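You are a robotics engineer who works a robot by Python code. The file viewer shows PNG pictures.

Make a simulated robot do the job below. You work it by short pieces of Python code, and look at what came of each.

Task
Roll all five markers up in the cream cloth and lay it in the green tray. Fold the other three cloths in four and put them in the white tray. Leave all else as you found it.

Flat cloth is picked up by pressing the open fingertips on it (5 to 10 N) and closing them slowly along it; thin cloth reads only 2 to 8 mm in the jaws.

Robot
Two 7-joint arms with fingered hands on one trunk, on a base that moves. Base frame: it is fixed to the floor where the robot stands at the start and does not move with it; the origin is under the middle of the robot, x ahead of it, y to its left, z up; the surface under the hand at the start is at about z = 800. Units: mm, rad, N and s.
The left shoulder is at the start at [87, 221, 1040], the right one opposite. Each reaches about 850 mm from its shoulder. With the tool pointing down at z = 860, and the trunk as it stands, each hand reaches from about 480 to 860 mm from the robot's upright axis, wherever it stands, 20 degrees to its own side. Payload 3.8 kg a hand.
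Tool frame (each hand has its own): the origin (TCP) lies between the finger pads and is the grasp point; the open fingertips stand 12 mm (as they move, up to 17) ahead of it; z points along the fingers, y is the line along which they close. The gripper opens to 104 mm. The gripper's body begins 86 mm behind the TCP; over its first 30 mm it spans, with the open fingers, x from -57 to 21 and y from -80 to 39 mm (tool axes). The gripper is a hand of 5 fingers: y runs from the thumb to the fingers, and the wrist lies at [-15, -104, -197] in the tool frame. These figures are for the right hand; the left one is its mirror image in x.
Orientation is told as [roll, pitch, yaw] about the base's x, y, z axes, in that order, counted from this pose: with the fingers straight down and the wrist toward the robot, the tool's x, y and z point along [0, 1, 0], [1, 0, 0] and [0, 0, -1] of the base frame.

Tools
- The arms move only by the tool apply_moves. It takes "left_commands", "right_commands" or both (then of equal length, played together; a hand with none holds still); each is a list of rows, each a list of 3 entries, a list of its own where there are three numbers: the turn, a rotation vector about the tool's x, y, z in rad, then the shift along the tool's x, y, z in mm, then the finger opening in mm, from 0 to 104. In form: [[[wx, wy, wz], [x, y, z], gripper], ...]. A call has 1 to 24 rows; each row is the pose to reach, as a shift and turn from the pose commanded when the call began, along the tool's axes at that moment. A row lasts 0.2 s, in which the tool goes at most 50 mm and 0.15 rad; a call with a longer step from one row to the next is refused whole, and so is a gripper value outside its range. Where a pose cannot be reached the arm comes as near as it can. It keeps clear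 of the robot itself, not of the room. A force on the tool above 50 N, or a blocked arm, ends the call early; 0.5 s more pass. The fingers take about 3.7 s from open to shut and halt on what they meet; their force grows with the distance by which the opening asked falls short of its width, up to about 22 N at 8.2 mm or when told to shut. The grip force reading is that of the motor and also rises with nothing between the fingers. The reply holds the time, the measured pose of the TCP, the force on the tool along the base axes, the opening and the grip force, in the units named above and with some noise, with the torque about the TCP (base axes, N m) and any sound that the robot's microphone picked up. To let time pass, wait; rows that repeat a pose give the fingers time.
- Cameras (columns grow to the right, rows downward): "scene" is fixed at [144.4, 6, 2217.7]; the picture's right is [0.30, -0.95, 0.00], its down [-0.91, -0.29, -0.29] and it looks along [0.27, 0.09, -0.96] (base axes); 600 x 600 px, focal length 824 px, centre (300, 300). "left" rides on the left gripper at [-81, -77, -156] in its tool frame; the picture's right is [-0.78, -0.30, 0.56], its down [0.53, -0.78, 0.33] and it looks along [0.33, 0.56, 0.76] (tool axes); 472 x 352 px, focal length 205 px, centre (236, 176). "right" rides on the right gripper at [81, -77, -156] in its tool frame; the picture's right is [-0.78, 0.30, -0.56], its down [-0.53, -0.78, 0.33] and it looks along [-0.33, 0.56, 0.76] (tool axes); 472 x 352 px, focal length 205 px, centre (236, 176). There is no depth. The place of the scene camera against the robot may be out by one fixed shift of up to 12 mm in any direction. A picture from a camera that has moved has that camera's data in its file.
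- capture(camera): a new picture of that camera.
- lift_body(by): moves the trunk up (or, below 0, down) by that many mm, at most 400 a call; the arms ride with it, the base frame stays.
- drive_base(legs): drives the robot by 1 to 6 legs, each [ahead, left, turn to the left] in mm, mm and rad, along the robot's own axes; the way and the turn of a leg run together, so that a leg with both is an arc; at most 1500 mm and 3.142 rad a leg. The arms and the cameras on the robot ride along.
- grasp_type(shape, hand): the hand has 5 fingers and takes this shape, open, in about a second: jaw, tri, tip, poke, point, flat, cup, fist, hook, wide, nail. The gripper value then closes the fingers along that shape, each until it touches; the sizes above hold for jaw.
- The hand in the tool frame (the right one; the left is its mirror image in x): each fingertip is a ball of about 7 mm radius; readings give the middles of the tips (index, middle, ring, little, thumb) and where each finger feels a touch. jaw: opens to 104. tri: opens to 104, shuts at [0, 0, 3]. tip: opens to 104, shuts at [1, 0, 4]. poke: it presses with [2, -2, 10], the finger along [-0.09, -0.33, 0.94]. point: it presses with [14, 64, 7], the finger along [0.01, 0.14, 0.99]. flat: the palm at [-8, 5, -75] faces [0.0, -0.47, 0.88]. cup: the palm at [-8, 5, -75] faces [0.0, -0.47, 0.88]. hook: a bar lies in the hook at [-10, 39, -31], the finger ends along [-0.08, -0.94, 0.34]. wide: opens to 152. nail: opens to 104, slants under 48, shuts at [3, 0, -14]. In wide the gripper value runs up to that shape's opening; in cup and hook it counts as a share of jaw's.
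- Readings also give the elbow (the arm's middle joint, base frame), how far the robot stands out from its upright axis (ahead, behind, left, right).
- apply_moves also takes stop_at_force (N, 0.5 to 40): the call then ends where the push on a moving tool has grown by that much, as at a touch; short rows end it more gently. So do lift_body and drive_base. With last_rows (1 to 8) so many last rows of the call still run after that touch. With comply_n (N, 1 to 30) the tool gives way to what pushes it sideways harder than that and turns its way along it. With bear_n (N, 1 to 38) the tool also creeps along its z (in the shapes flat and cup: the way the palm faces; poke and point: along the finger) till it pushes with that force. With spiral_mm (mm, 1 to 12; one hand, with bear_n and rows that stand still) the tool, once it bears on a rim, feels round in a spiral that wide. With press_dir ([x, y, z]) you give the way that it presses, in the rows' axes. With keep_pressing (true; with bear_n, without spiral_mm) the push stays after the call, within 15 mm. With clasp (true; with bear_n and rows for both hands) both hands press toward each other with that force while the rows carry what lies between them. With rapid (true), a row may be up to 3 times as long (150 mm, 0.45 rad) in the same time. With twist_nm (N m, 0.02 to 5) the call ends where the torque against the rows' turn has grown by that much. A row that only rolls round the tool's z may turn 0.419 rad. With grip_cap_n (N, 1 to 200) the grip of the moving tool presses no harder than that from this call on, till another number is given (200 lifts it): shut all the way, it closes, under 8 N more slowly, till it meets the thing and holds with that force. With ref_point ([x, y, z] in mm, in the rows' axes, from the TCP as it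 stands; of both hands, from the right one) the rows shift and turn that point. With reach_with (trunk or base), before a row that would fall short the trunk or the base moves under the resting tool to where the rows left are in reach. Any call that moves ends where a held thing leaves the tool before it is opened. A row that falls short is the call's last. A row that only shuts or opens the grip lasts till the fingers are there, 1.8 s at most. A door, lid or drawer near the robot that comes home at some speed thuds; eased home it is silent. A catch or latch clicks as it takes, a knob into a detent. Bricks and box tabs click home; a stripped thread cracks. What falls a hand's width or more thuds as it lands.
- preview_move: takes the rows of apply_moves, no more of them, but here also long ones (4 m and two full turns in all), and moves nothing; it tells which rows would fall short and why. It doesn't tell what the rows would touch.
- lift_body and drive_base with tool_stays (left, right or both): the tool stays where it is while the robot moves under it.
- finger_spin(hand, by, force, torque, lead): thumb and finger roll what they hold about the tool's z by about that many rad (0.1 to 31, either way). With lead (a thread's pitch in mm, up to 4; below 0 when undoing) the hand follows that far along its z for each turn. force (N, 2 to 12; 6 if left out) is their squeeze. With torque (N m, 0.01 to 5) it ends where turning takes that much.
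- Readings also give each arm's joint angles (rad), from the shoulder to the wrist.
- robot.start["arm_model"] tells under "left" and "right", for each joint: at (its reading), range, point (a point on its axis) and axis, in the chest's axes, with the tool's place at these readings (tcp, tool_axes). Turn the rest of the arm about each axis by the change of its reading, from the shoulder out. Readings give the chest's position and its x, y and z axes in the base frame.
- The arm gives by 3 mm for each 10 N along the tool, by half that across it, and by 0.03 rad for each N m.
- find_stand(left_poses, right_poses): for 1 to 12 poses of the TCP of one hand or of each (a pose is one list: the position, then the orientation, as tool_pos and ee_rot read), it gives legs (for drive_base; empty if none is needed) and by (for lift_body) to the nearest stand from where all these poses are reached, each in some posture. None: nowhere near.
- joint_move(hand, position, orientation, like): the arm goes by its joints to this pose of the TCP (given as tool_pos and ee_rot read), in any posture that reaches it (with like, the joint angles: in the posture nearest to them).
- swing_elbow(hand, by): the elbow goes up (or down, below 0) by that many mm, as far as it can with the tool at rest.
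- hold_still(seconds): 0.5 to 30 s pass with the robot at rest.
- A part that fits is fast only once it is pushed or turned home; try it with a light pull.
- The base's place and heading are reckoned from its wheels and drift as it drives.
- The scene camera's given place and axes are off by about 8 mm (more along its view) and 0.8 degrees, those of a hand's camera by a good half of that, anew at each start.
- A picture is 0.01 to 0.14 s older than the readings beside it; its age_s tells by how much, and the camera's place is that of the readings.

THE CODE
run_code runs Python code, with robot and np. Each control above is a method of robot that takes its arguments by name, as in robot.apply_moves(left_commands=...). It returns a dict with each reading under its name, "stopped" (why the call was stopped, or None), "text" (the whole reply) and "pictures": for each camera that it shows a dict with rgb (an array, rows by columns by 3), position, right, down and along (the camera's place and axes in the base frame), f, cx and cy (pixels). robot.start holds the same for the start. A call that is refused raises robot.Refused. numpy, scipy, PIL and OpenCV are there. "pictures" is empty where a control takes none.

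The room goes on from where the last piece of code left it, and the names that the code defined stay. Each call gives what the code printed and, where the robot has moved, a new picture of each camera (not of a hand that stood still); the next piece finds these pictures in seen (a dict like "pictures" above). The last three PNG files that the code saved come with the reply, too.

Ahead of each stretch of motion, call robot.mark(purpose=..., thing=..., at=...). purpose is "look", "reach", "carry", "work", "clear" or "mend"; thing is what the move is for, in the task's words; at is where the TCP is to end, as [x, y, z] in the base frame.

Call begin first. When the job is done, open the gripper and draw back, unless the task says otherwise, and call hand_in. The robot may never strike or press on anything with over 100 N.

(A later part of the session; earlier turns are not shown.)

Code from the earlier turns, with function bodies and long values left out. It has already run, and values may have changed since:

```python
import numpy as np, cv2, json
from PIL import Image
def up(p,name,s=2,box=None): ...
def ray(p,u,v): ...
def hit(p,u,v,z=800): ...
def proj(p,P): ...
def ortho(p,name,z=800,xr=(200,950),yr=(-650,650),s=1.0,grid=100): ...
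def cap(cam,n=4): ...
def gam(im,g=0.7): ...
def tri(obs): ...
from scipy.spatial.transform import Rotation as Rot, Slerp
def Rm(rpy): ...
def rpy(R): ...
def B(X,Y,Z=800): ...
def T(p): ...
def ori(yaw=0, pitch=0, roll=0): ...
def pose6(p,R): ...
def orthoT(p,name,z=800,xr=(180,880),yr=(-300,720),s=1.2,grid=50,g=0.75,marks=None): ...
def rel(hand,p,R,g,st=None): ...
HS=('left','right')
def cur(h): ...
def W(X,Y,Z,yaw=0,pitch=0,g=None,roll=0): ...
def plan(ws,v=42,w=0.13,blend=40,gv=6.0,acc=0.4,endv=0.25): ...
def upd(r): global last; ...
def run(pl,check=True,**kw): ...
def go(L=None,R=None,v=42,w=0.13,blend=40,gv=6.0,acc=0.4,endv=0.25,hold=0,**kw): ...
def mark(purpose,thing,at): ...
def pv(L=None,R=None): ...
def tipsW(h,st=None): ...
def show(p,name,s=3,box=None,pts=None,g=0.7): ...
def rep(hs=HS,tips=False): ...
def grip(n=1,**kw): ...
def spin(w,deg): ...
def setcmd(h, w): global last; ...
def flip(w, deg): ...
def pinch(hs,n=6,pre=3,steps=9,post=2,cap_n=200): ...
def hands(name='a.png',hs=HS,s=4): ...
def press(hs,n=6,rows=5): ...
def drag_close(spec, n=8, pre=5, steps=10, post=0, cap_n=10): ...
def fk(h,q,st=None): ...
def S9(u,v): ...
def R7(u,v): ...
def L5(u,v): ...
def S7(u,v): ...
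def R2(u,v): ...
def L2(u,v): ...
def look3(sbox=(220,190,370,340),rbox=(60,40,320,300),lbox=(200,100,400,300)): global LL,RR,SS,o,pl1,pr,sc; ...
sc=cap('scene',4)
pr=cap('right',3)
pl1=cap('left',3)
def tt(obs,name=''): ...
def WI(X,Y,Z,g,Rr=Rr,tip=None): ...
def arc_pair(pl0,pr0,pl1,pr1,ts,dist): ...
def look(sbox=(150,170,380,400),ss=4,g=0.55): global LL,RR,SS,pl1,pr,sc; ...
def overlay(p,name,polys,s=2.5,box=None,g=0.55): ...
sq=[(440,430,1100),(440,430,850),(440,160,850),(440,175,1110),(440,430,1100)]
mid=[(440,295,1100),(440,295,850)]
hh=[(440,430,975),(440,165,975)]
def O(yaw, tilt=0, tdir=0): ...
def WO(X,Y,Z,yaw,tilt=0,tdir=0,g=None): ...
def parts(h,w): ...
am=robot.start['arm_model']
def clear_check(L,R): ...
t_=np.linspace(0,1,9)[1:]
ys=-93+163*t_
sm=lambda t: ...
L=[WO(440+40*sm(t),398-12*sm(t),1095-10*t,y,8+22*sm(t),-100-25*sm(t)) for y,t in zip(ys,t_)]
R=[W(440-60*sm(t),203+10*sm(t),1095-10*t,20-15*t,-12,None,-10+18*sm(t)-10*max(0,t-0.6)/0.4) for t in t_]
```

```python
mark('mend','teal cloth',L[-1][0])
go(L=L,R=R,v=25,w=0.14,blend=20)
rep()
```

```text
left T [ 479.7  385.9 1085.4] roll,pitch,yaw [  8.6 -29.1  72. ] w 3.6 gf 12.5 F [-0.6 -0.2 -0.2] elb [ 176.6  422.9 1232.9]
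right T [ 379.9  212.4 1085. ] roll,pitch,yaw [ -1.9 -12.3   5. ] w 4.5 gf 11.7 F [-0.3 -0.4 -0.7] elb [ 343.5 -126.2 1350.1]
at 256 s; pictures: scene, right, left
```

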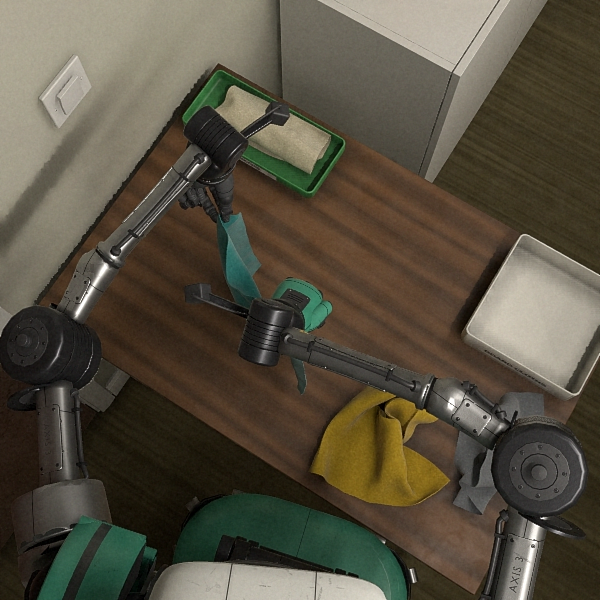

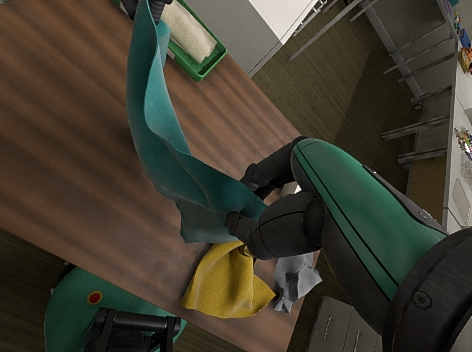

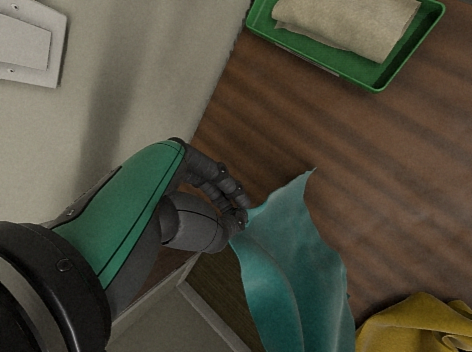

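```python
look(sbox=(170,170,400,400))
```

```text
at 257 s; pictures: a.png, b.png, o.png
```

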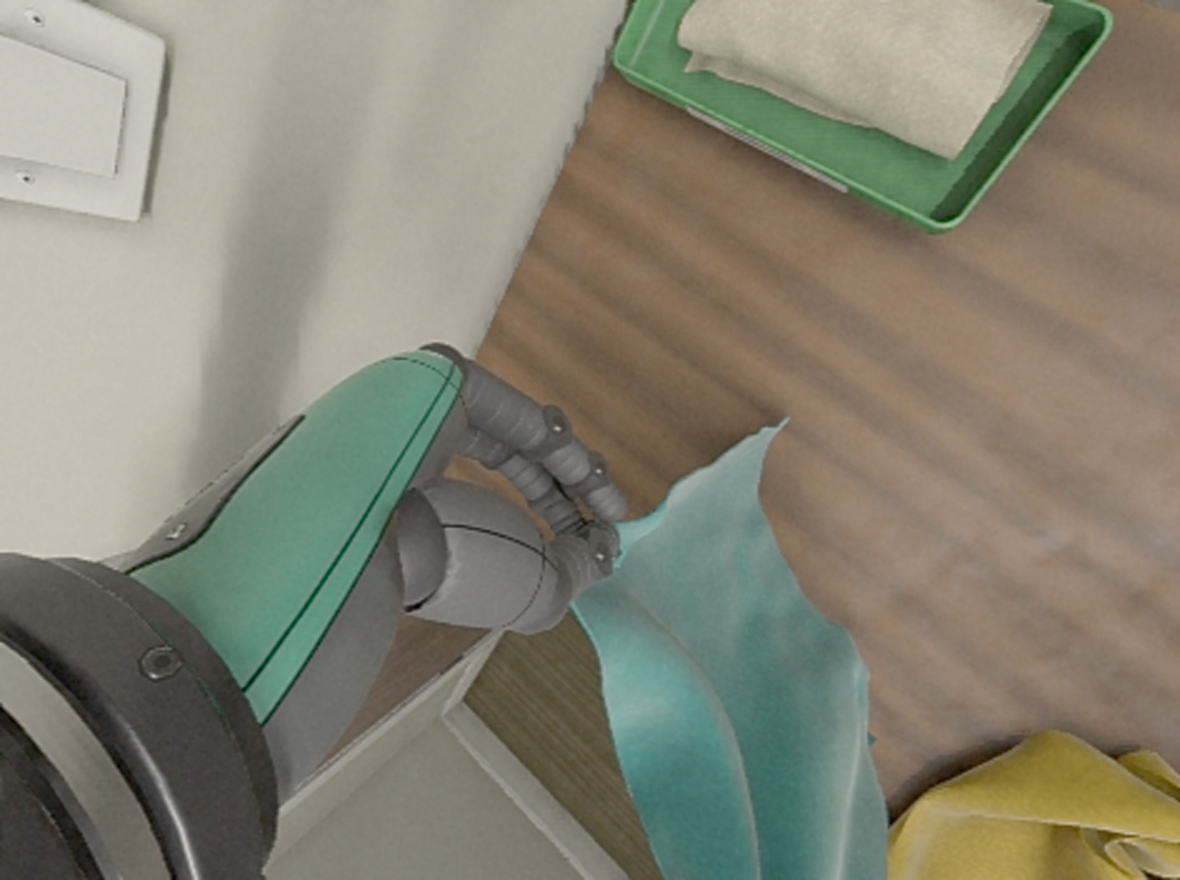

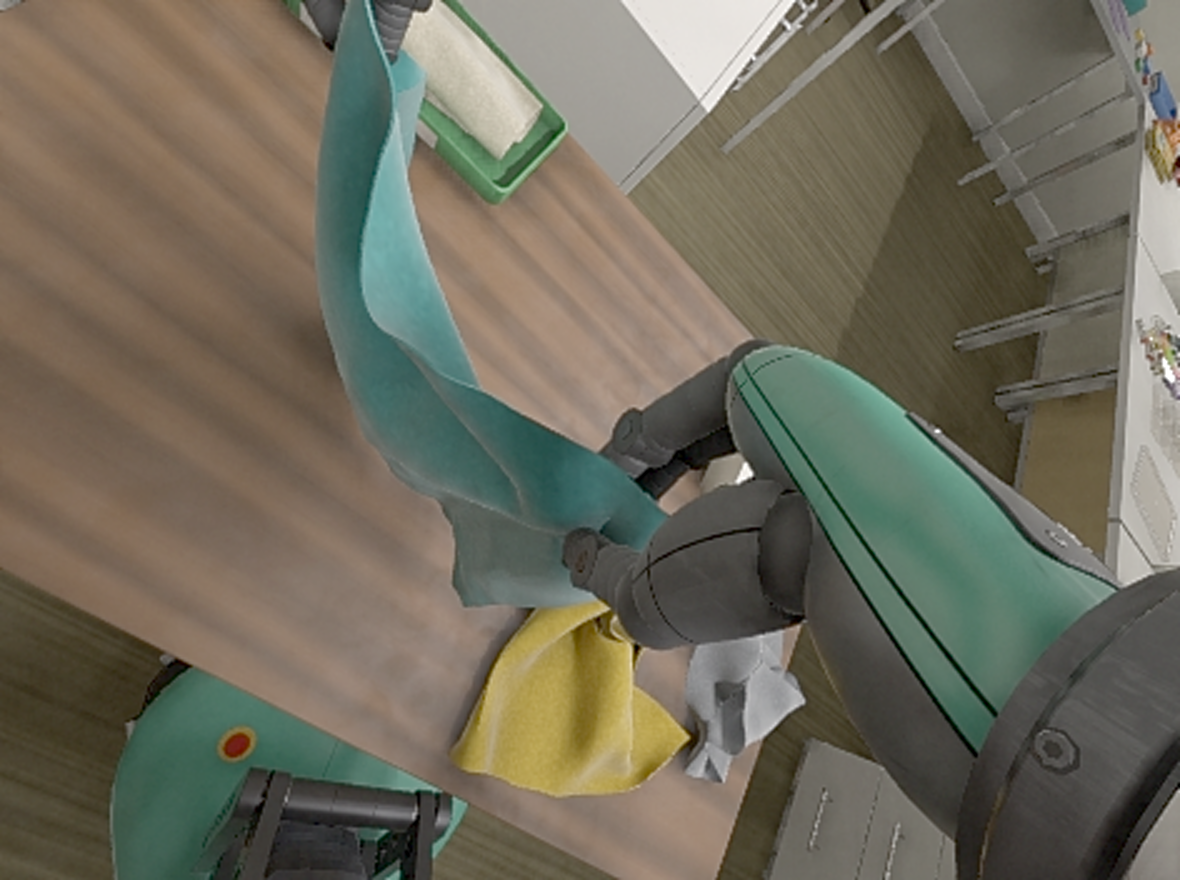

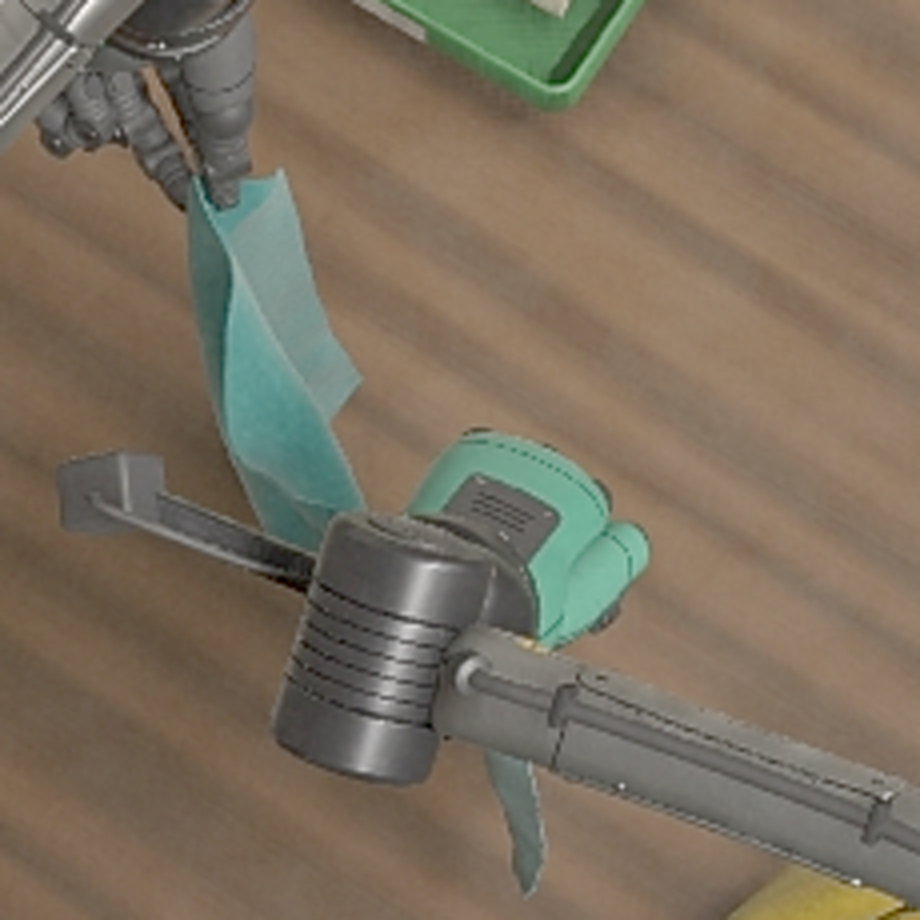

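```python
tt([SS(360,380),LL(788,420)],'B'); tt([SS(530,895),RR(463,605)],'C')
tt([SS(283,172),RR(405,57),LL(640,520)],'edge near A')
tt([SS(195,178),LL(573,605)],'top edge start')
show(pl1,'a.png',8,(200,170,300,270),tipsW('left')[[0,1,4]],g=0.5); show(sc,'o.png',14,(195,185,265,255),tipsW('left')[[0,1,4]],g=0.5)
show(pr,'b.png',8,(100,0,200,100),tipsW('left')[[0,1,4]],g=0.5)
rep(HS,True)
```

```text
B [512.1 357.5 818.9] [array([1.3, 0.1]), array([-1.3, -0.1])]
C [345.9 166.9 868.9] [array([-0.,  0.]), array([ 0., -0.])]
edge near A [ 493.3  373.7 1070.1] [array([-2.9,  1.9]), array([ 1.9, -3.2]), array([ 3.7, -0.6])]
top edge start [ 467.7  380.1 1108.6] [array([3.9, 1.9]), array([-6.7, -3.1])]
left T [ 479.7  385.9 1085.4] roll,pitch,yaw [  8.6 -29.1  72. ] w 3.6 gf 12.5 F [-0.6 -0.2 -0.2] elb [ 176.6  422.9 1232.9]
  tips [[-8.7, 8.3, 3.9], [9.0, 6.6, 3.6], [25.4, -3.8, -66.2], [36.9, -5.8, -71.1], [-1.0, -3.4, 1.1]] []
right T [ 379.9  212.4 1085. ] roll,pitch,yaw [ -1.9 -12.3   5. ] w 4.5 gf 11.7 F [-0.3 -0.4 -0.7] elb [ 343.5 -126.2 1350.1]
  tips [[9.3, 5.6, 3.8], [-9.3, 6.7, 2.1], [-25.1, -4.1, -66.1], [-36.7, -4.9, -69.8], [1.9, -5.1, 1.1]] []
at 257 s; pictures: a.png, o.png, b.png
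```

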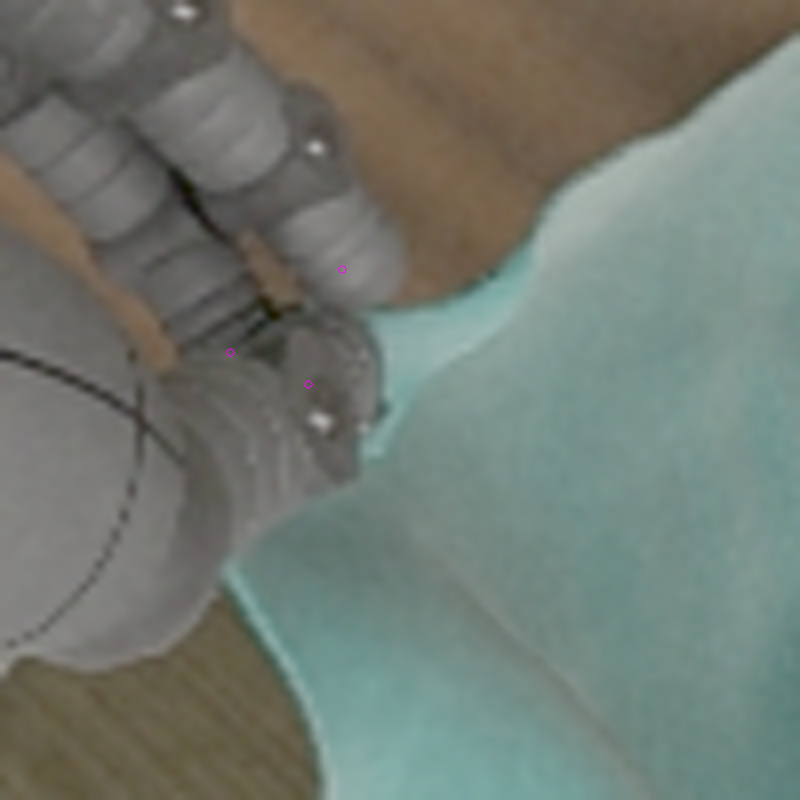

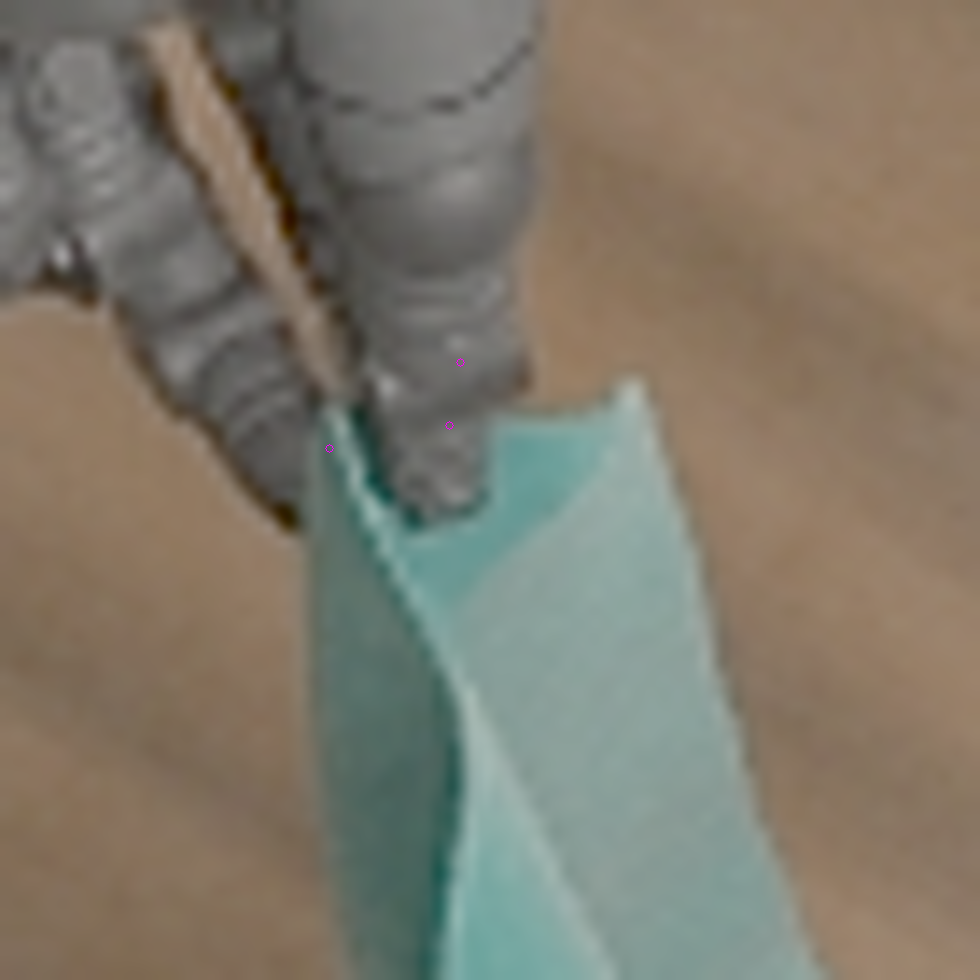

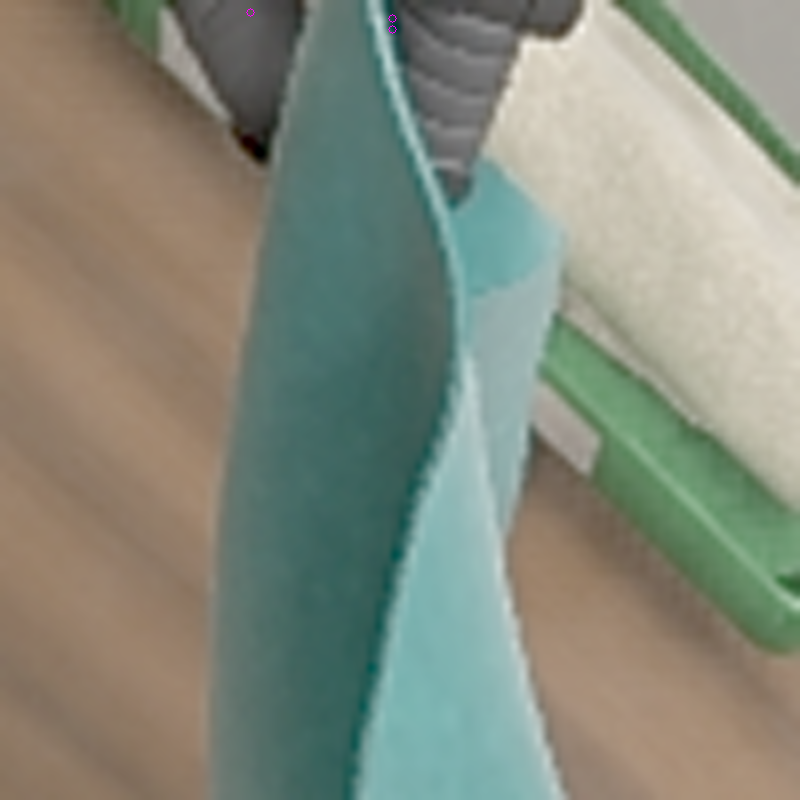

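```python
ang=np.radians(65); e_=np.array([np.cos(ang),np.sin(ang)]); n_=np.array([np.sin(ang),-np.cos(ang)])
M0=np.array([365.,335.])
def LP(s,h,yaw=70,tilt=20,td=-110,e=124,g=None):
    p=M0+s*n_+e*e_; return WO(p[0],p[1],802+h,yaw,tilt,td,g)
def RP(s,h,yaw=0,pitch=0,roll=0,e=-108,g=None):
    p=M0+s*n_+e*e_; return W(p[0],p[1],797+h,yaw,pitch,g,roll)
lL,lR=267,247
L=[LP(-60,lL+15,70,28,-120),LP(-25,lL-12,70,25,-115),LP(20,lL-30,70,22,-110),LP(95,lL-95,70,15,-90),LP(165,lL-155,70,12,-70),LP(100,115,70,15,-70),LP(45,80,70,20,-70),LP(10,25,70,22,-70)]
R=[RP(-60,lR+15,0,-12,-5),RP(-25,lR-12,0,-12,-5),RP(20,lR-30,-5,-10,-5),RP(95,lR-95,-10,-5,-5),RP(165,lR-155,-15,0,-5),RP(105,95,-15,10,-5),RP(60,65,-12,18,0),RP(30,22,-10,25,0)]
print([T(w[0]) for w in L]); print([T(w[0]) for w in R])
clear_check(L,R); pv(L,R)
```

```text
[array([ 363. ,  472.7, 1084. ]), array([ 394.7,  457.9, 1057. ]), array([ 435.5,  438.9, 1039. ]), array([503.5, 407.2, 974. ]), array([566.9, 377.7, 914. ]), array([508. , 405.1, 917. ]), array([458.2, 428.4, 882. ]), array([426.5, 443.2, 827. ])]
[array([ 265. ,  262.5, 1059. ]), array([ 296.7,  247.7, 1032. ]), array([ 337.5,  228.7, 1014. ]), array([405.5, 197. , 949. ]), array([468.9, 167.4, 889. ]), array([414.5, 192.7, 892. ]), array([373.7, 211.8, 862. ]), array([346.5, 224.4, 819. ])]
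span 233 cam-cam 250 Lcam-Rhand 294 Rcam-Lhand 184 wrists 264
span 233 cam-cam 240 Lcam-Rhand 285 Rcam-Lhand 175 wrists 251
span 233 cam-cam 227 Lcam-Rhand 277 Rcam-Lhand 161 wrists 238
span 233 cam-cam 206 Lcam-Rhand 257 Rcam-Lhand 136 wrists 207
span 233 cam-cam 196 Lcam-Rhand 247 Rcam-Lhand 120 wrists 189
span 233 cam-cam 217 Lcam-Rhand 263 Rcam-Lhand 141 wrists 213
span 233 cam-cam 240 Lcam-Rhand 281 Rcam-Lhand 169 wrists 253
span 233 cam-cam 254 Lcam-Rhand 283 Rcam-Lhand 183 wrists 271
every row is in reach
at 257 s; pictures: scene
```

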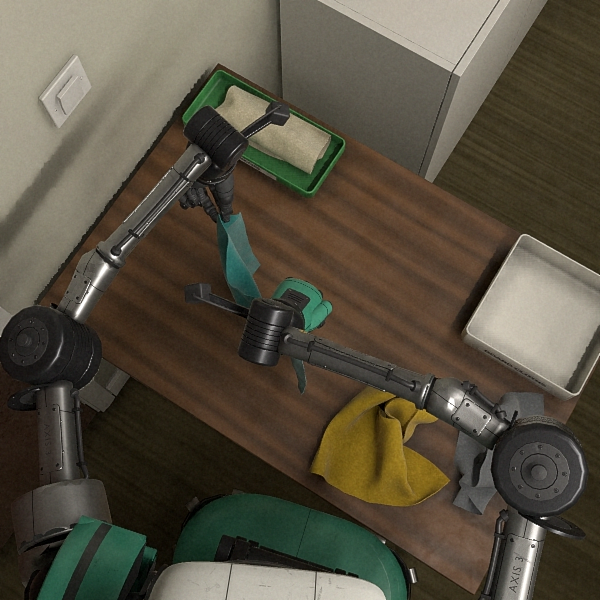

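```python
L=[LP(-60,lL+22,70,28,-120,e=120)]; R=[RP(-60,lR+22,0,-12,-5,e=-106)]
mark('work','teal cloth',R[-1][0])
go(L=L,R=R,v=20,w=0.1)
rep()
```

```text
left T [ 361.9  468.6 1090.1] roll,pitch,yaw [  5.1 -27.5  71.3] w 3.6 gf 11.9 F [-0.5 -0.4 -0.1] elb [  45.   501.1 1239. ]
right T [ 265.8  264.8 1065.7] roll,pitch,yaw [ -4.8 -12.2   0.1] w 4.5 gf 11.8 F [ 0.2 -0.  -0.6] elb [ 314.9  -43.4 1305. ]
at 260 s; pictures: scene, right, left
```

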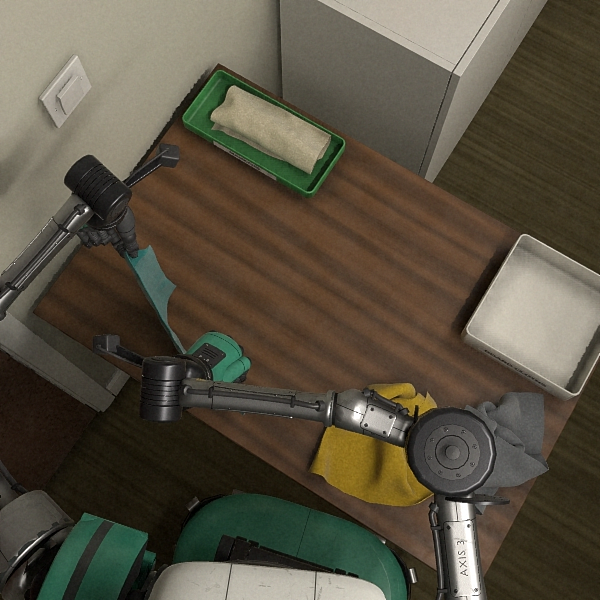

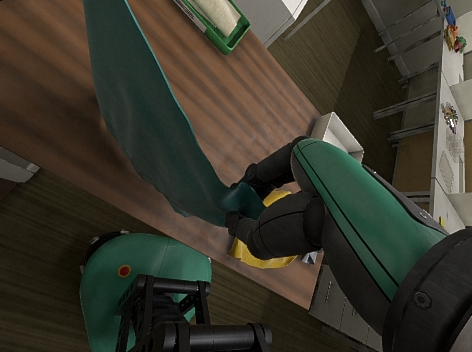

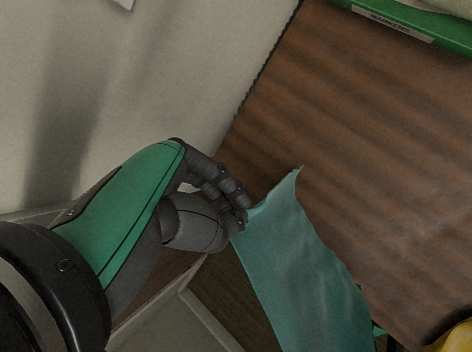

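```python
look(sbox=(80,200,310,430))
```

```text
at 261 s; pictures: a.png, b.png, o.png
```

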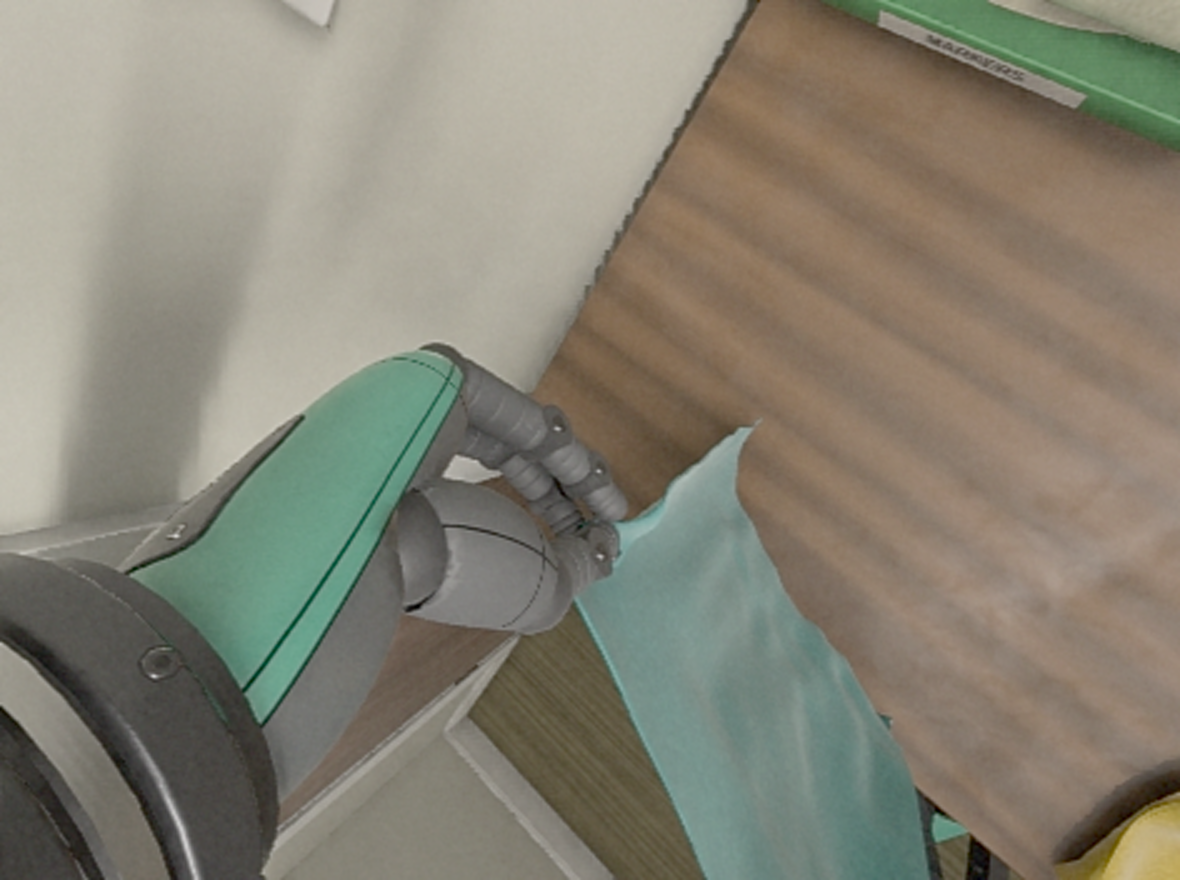

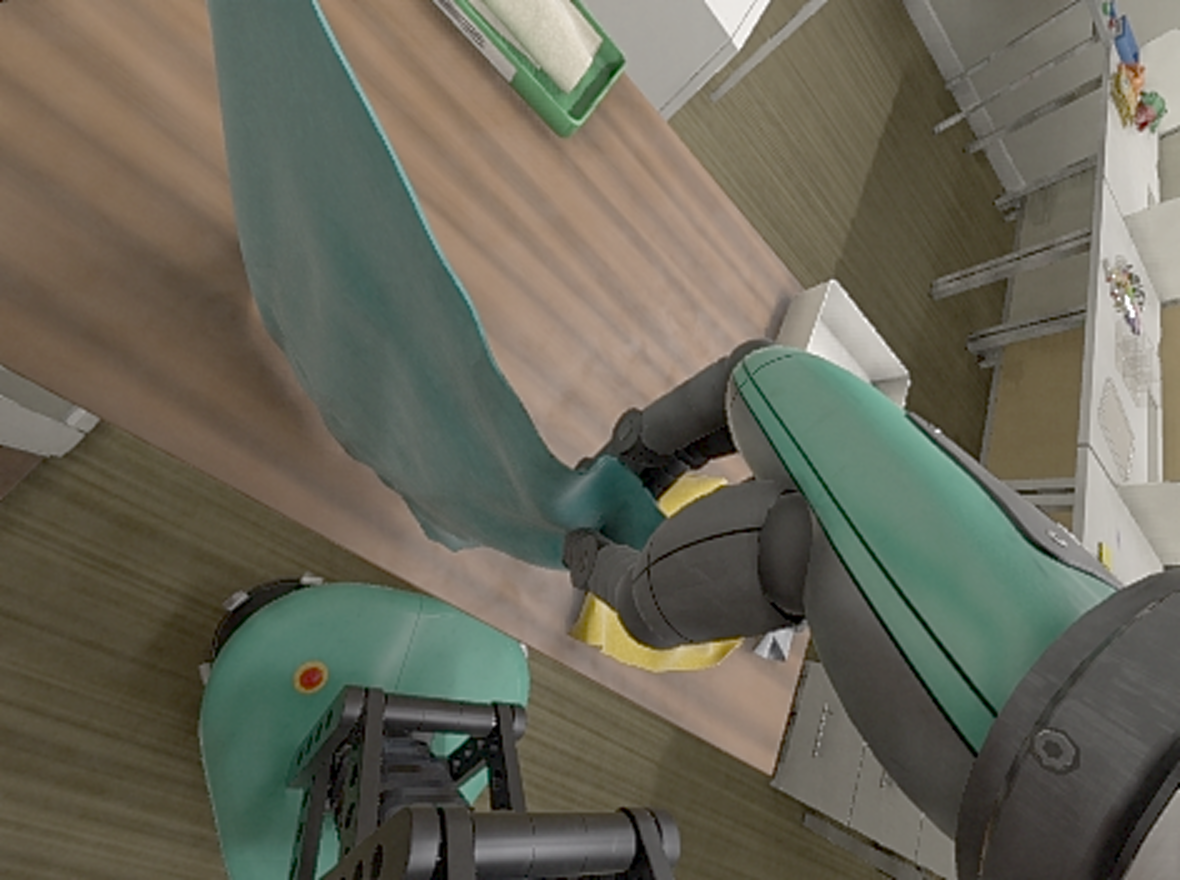

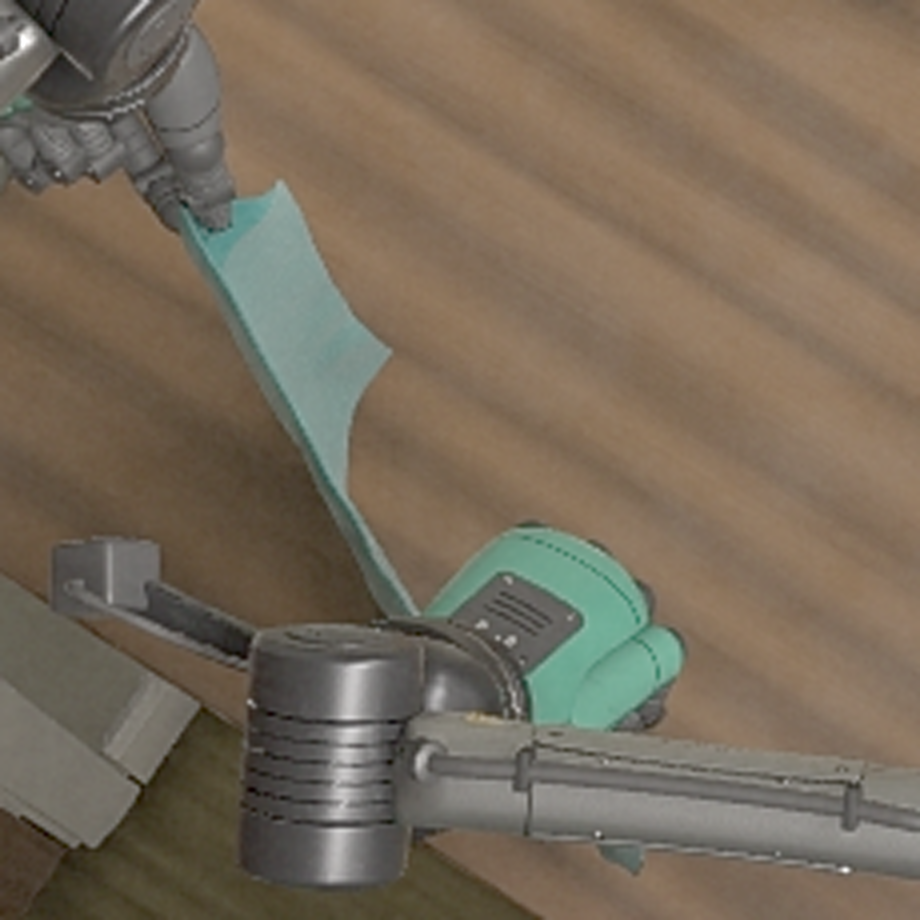

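```python
Bc=tt([SS(392,352),LL(760,420)],'B'); Cc=tt([SS(638,876),RR(456,551),LL(892,720)],'C')
for q in (Bc,Cc): print('s,e',(q[:2]-M0)@n_,(q[:2]-M0)@e_)
```

```text
B [397.7 459.7 818.4] [array([ 0.2, -0. ]), array([-0.2,  0. ])]
C [262.4 235.  820.6] [array([2.8, 0.1]), array([-3.7, -2.2]), array([1.1, 3.3])]
s,e -23.05129301701675 126.83836843755024
s,e -50.73877631550262 -134.0014850915984
at 261 s; pictures: none, as the robot has not moved
```

```python
kw=dict(e=121); kr=dict(e=-106)
L=[LP(-25,lL-8,70,25,-115,**kw),LP(25,lL-26,70,22,-110,**kw),LP(97,lL-88,70,17,-95,**kw),LP(165,lL-150,70,14,-80,**kw)]
R=[RP(-25,lR-8,0,-12,-5,**kr),RP(25,lR-26,-2,-10,-4,**kr),RP(97,lR-88,-5,-5,-2,**kr),RP(165,lR-150,-8,0,0,**kr)]
clear_check(L,R)
mark('work','teal cloth',R[-1][0])
go(L=L,R=R,v=17,w=0.1,blend=25)
rep()
look(sbox=(120,180,350,410))
```

```text
span 228 cam-cam 236 Lcam-Rhand 280 Rcam-Lhand 171 wrists 246
span 228 cam-cam 229 Lcam-Rhand 275 Rcam-Lhand 164 wrists 239
span 228 cam-cam 220 Lcam-Rhand 267 Rcam-Lhand 152 wrists 226
span 228 cam-cam 216 Lcam-Rhand 262 Rcam-Lhand 144 wrists 220
left T [565.4 374.8 919.1] roll,pitch,yaw [ -7.2 -12.1  69.1] w 3.6 gf 11.5 F [-0.5 -0.1 -0.1] elb [ 185.5  393.9 1171. ]
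right T [471.2 168.3 895. ] roll,pitch,yaw [ 0.1  0.3 -8. ] w 4.5 gf 11.8 F [-0.  -0.3 -0.1] elb [ 356.3 -144.2 1197.9]
at 265 s; pictures: scene, right, left, a.png, b.png, o.png
```

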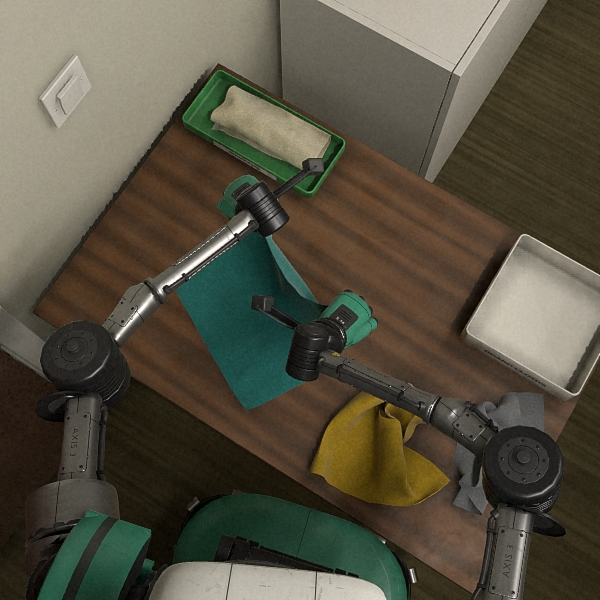

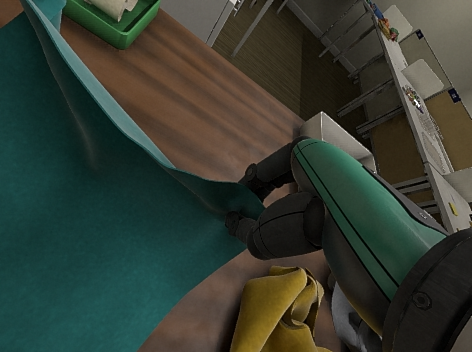

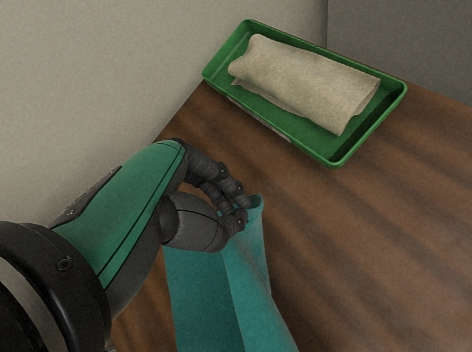

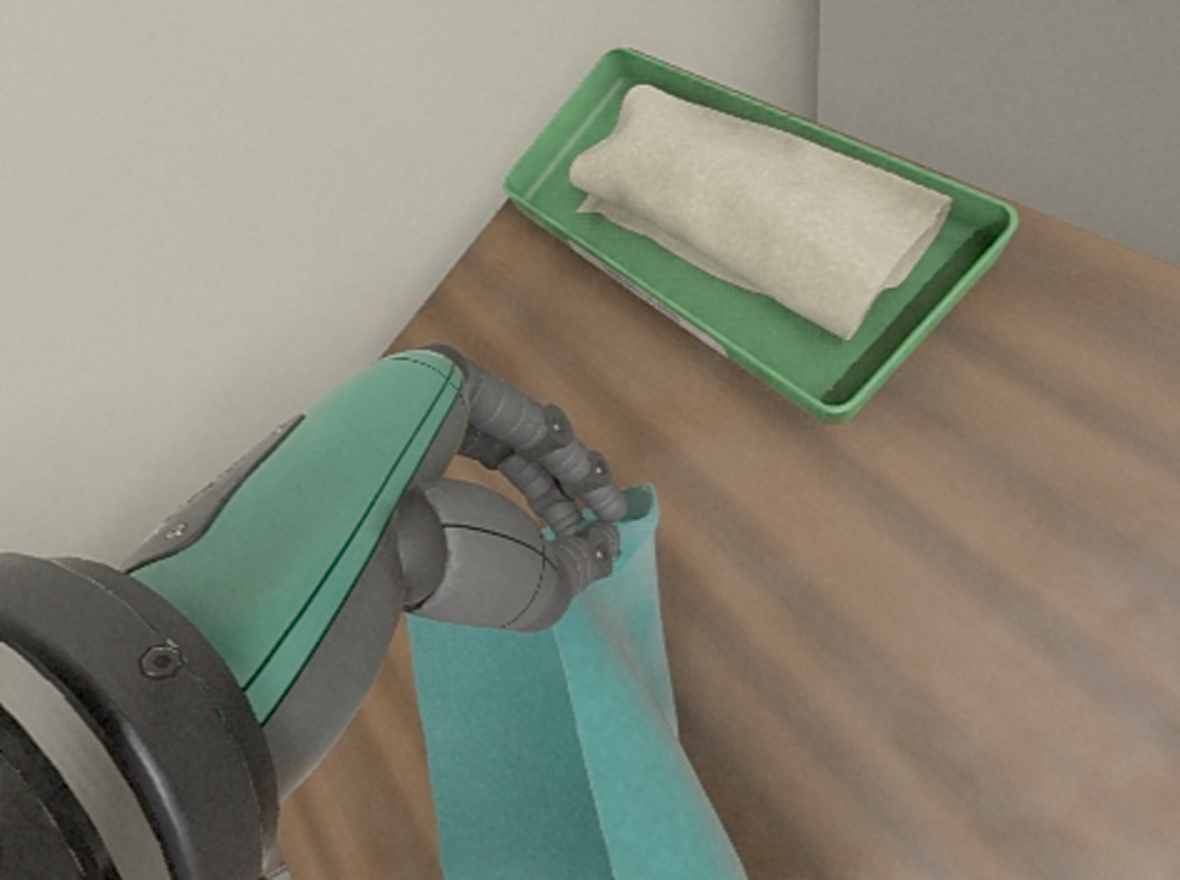

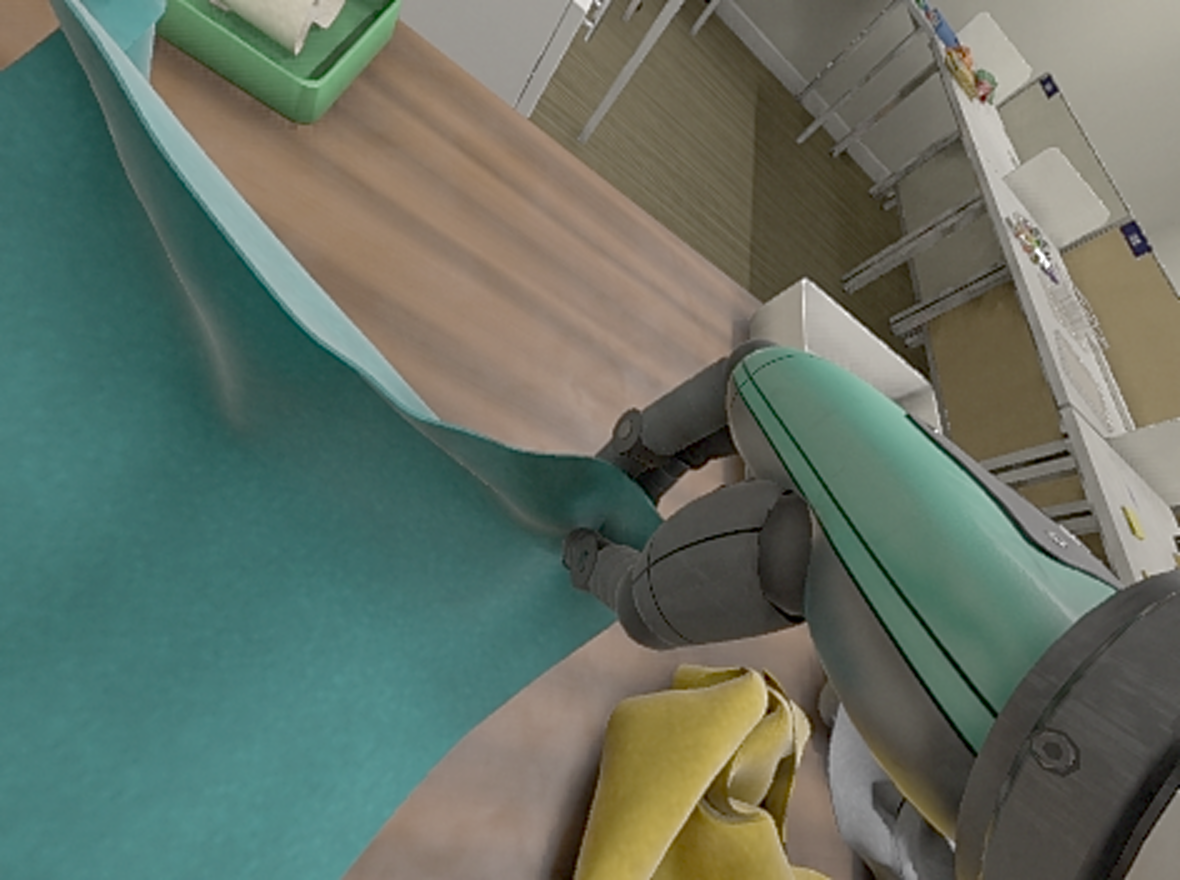

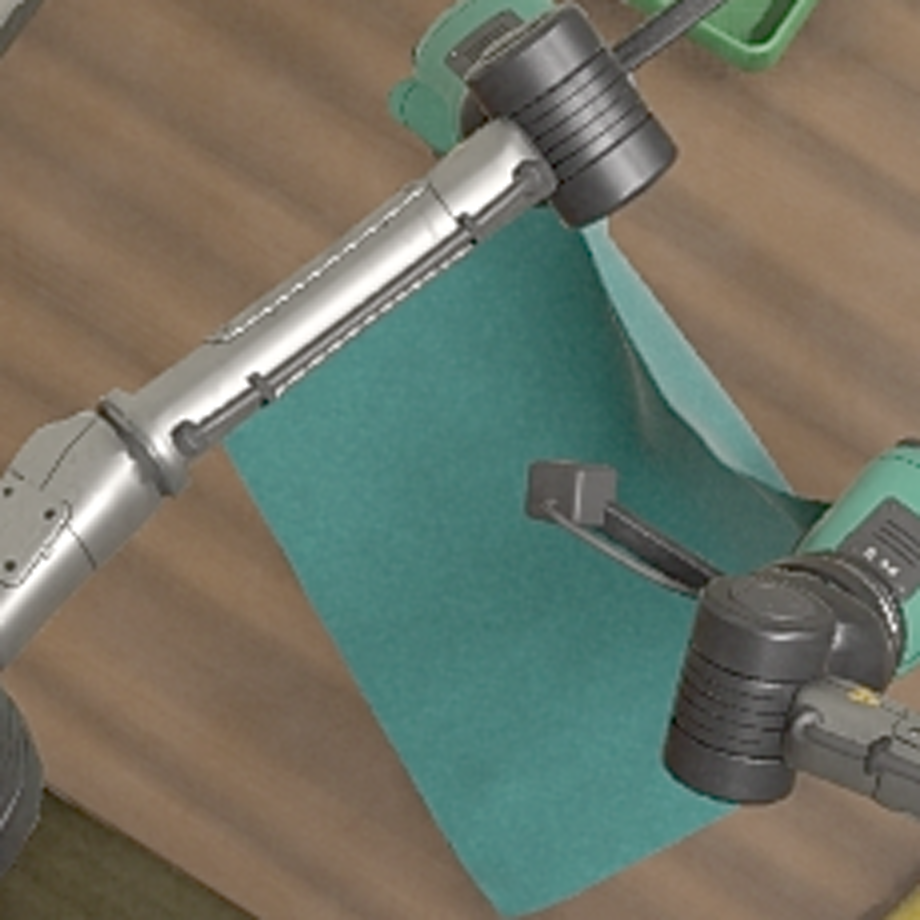

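```python
se=lambda q:(round(float((q[:2]-M0)@n_),1),round(float((q[:2]-M0)@e_),1))
Bc=T(hit(*SS(222,441),803)); Cc=T(hit(*SS(506,920),803)); Ce=T(hit(*SS(740,805),803))
print(Bc,se(Bc),Cc,se(Cc),Ce,se(Ce),np.linalg.norm(Bc-Cc))
for u,v in ((408,617),(442,878)): q=T(hit(*LL(u,v),805)); print('left cam near edge',q,se(q))
for u,v in ((345,878),(440,760),(0,70),(55,30)): q=T(hit(*RR(u,v),799)); print('right cam side edge',q,se(q))
orthoT(sc,'o.png',803,(230,680),(80,560),2.2)
```

```text
[394.4 466.  803. ] (-28.7, 131.2) [280.9 239.8 803. ] (-36.0, -121.8) [377.  180.9 803. ] (76.0, -134.6) 253.09669575942937
left cam near edge [406.8 474.  805. ] (-20.9, 143.7)
left cam near edge [333.6 344.7 805. ] (-32.6, -4.5)
right cam side edge [347.2 187.9 799. ] (46.0, -140.9)
right cam side edge [388.6 164.5 799. ] (93.4, -144.6)
right cam side edge [601.2 441.4 799. ] (169.1, 196.3)
right cam side edge [637.1 443.3 799. ] (200.8, 213.1)
at 265 s; pictures: o.png
```

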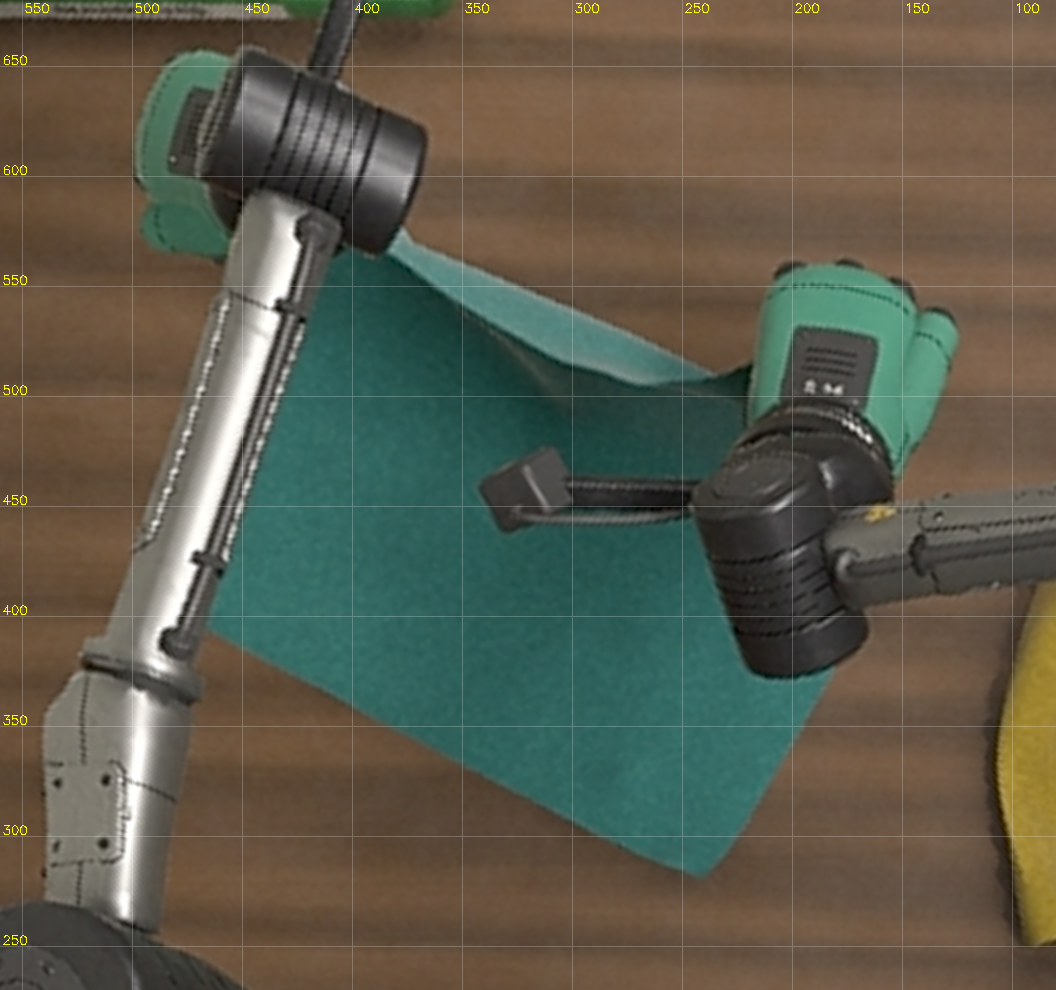

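```python
L=[LP(105,112,70,15,-75,e=122),LP(45,94,70,18,-70,e=123),LP(-2,58,70,21,-70,e=124),LP(-22,24,70,22,-70,e=125)]
R=[RP(111,93,-10,8,0,e=-105),RP(58,77,-10,16,0,e=-104),RP(15,50,-10,23,0,e=-103),RP(-5,23,-10,27,0,e=-102)]
clear_check(L,R); pv(L,R)
mark('work','teal cloth',R[-1][0])
go(L=L,R=R,v=17,w=0.1,blend=25)
rep()
look(sbox=(120,200,350,430))
```

```text
span 228 cam-cam 226 Lcam-Rhand 268 Rcam-Lhand 153 wrists 231
span 228 cam-cam 238 Lcam-Rhand 275 Rcam-Lhand 165 wrists 246
span 228 cam-cam 250 Lcam-Rhand 279 Rcam-Lhand 177 wrists 263
span 228 cam-cam 257 Lcam-Rhand 279 Rcam-Lhand 184 wrists 271
right hand would fall short: row 4 (row 4: the arm would meet the robot's body; short by 20.0 mm and 0.035 rad; no clear posture reaches the last pose from here; it does with the base 71.0 mm ahead and 71.0 to the left; it does with the tool turned by [0.105, 0.244, 0.0] rad about the base axes; with reach_with the robot looks for a place from which the rows are in reach)
PREVIEW right hand would fall short: row 13, 14, 15 (row 13: the arm would meet the robot's body; short by 7.0 mm and 0.017 rad; no clear posture reaches the last pose from here; it does with the base 71.0 mm ahead and 71.0 to the left; it does with the tool turned by [0.105, 0.244, 0.0] rad about the base axes; with reach_with the robot looks for a place from which the rows are in reach)
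left fingertips at the last pose, as now bent (base frame): [[512.0, 344.0, 822.0], [495.0, 352.0, 820.0], [474.0, 378.0, 883.0], [463.0, 385.0, 885.0], [498.0, 340.0, 826.0]]
right fingertips at the last pose, as now bent (base frame): [[378.0, 163.0, 819.0], [370.0, 147.0, 821.0], [327.0, 149.0, 877.0], [320.0, 139.0, 880.0], [365.0, 160.0, 817.0]]
Traceback (most recent call last):
  File "code101", line 5, in <module>
    go(L=L,R=R,v=17,w=0.1,blend=25)
    ~~^^^^^^^^^^^^^^^^^^^^^^^^^^^^^
  File "code5", line 78, in go
    return run(pl,**kw)
  File "code5", line 67, in run
    print('PREVIEW',pv['text'][:900]); raise RuntimeError('reach')
                                       ^^^^^^^^^^^^^^^^^^^^^^^^^^^
RuntimeError: reach
at 265 s; pictures: scene
```

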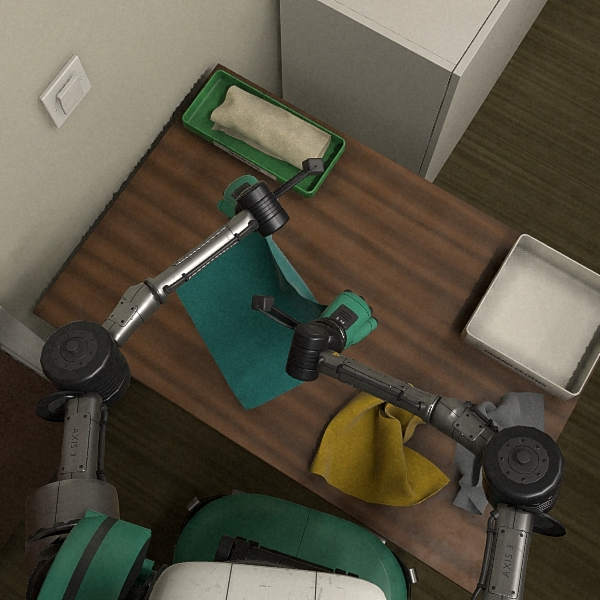

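```python
for yaw,pit in ((-10,12),(0,15),(5,20),(15,25),(25,30)):
    R=[RP(111,93,(yaw-8)/2,pit*.3,0,e=-105),RP(58,77,yaw,pit*.6,0,e=-104),RP(15,50,yaw,pit*.85,0,e=-103),RP(-5,23,yaw,pit,0,e=-102),RP(-35,40,yaw,pit,0,e=-125)]
    print(yaw,pit,end=' '); pv(R=R)
```

```text
-10 12 every row is in reach
0 15 every row is in reach
5 20 every row is in reach
15 25 every row is in reach
25 30 every row is in reach
at 265 s; pictures: scene
```

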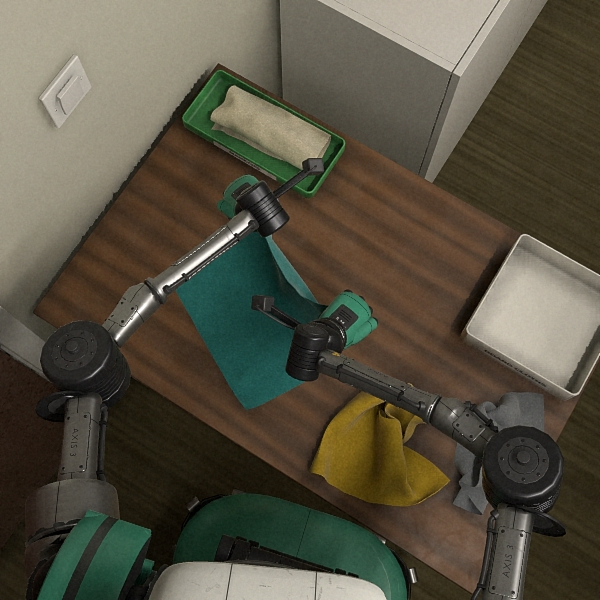

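```python
yaw,pit=-2,18
R=[RP(111,93,-6,pit*.3,0,e=-105),RP(58,77,-4,pit*.6,0,e=-104),RP(15,50,yaw,pit*.85,0,e=-103),RP(-5,23,yaw,pit,0,e=-102)]
pv(L,R); pv(R=R+[RP(-35,40,yaw+5,pit,0,e=-125)])
mark('work','teal cloth',R[-1][0])
go(L=L,R=R,v=17,w=0.1,blend=25)
rep()
look(sbox=(120,200,350,430))
```

```text
every row is in reach
every row is in reach
left T [397.  457.6 826.5] roll,pitch,yaw [-14.3 -16.4  68.1] w 3.6 gf 11.5 F [-0.1 -0.2 -0.4] elb [  23.4  492.5 1166.1]
right T [316.7 245.  820.1] roll,pitch,yaw [-0.2 17.8 -1.9] w 4.2 gf 12.0 F [ 0.6 -0.   1.1] elb [ 238.9  -72.4 1055. ]
at 270 s; pictures: scene, right, left, a.png, b.png, o.png
```

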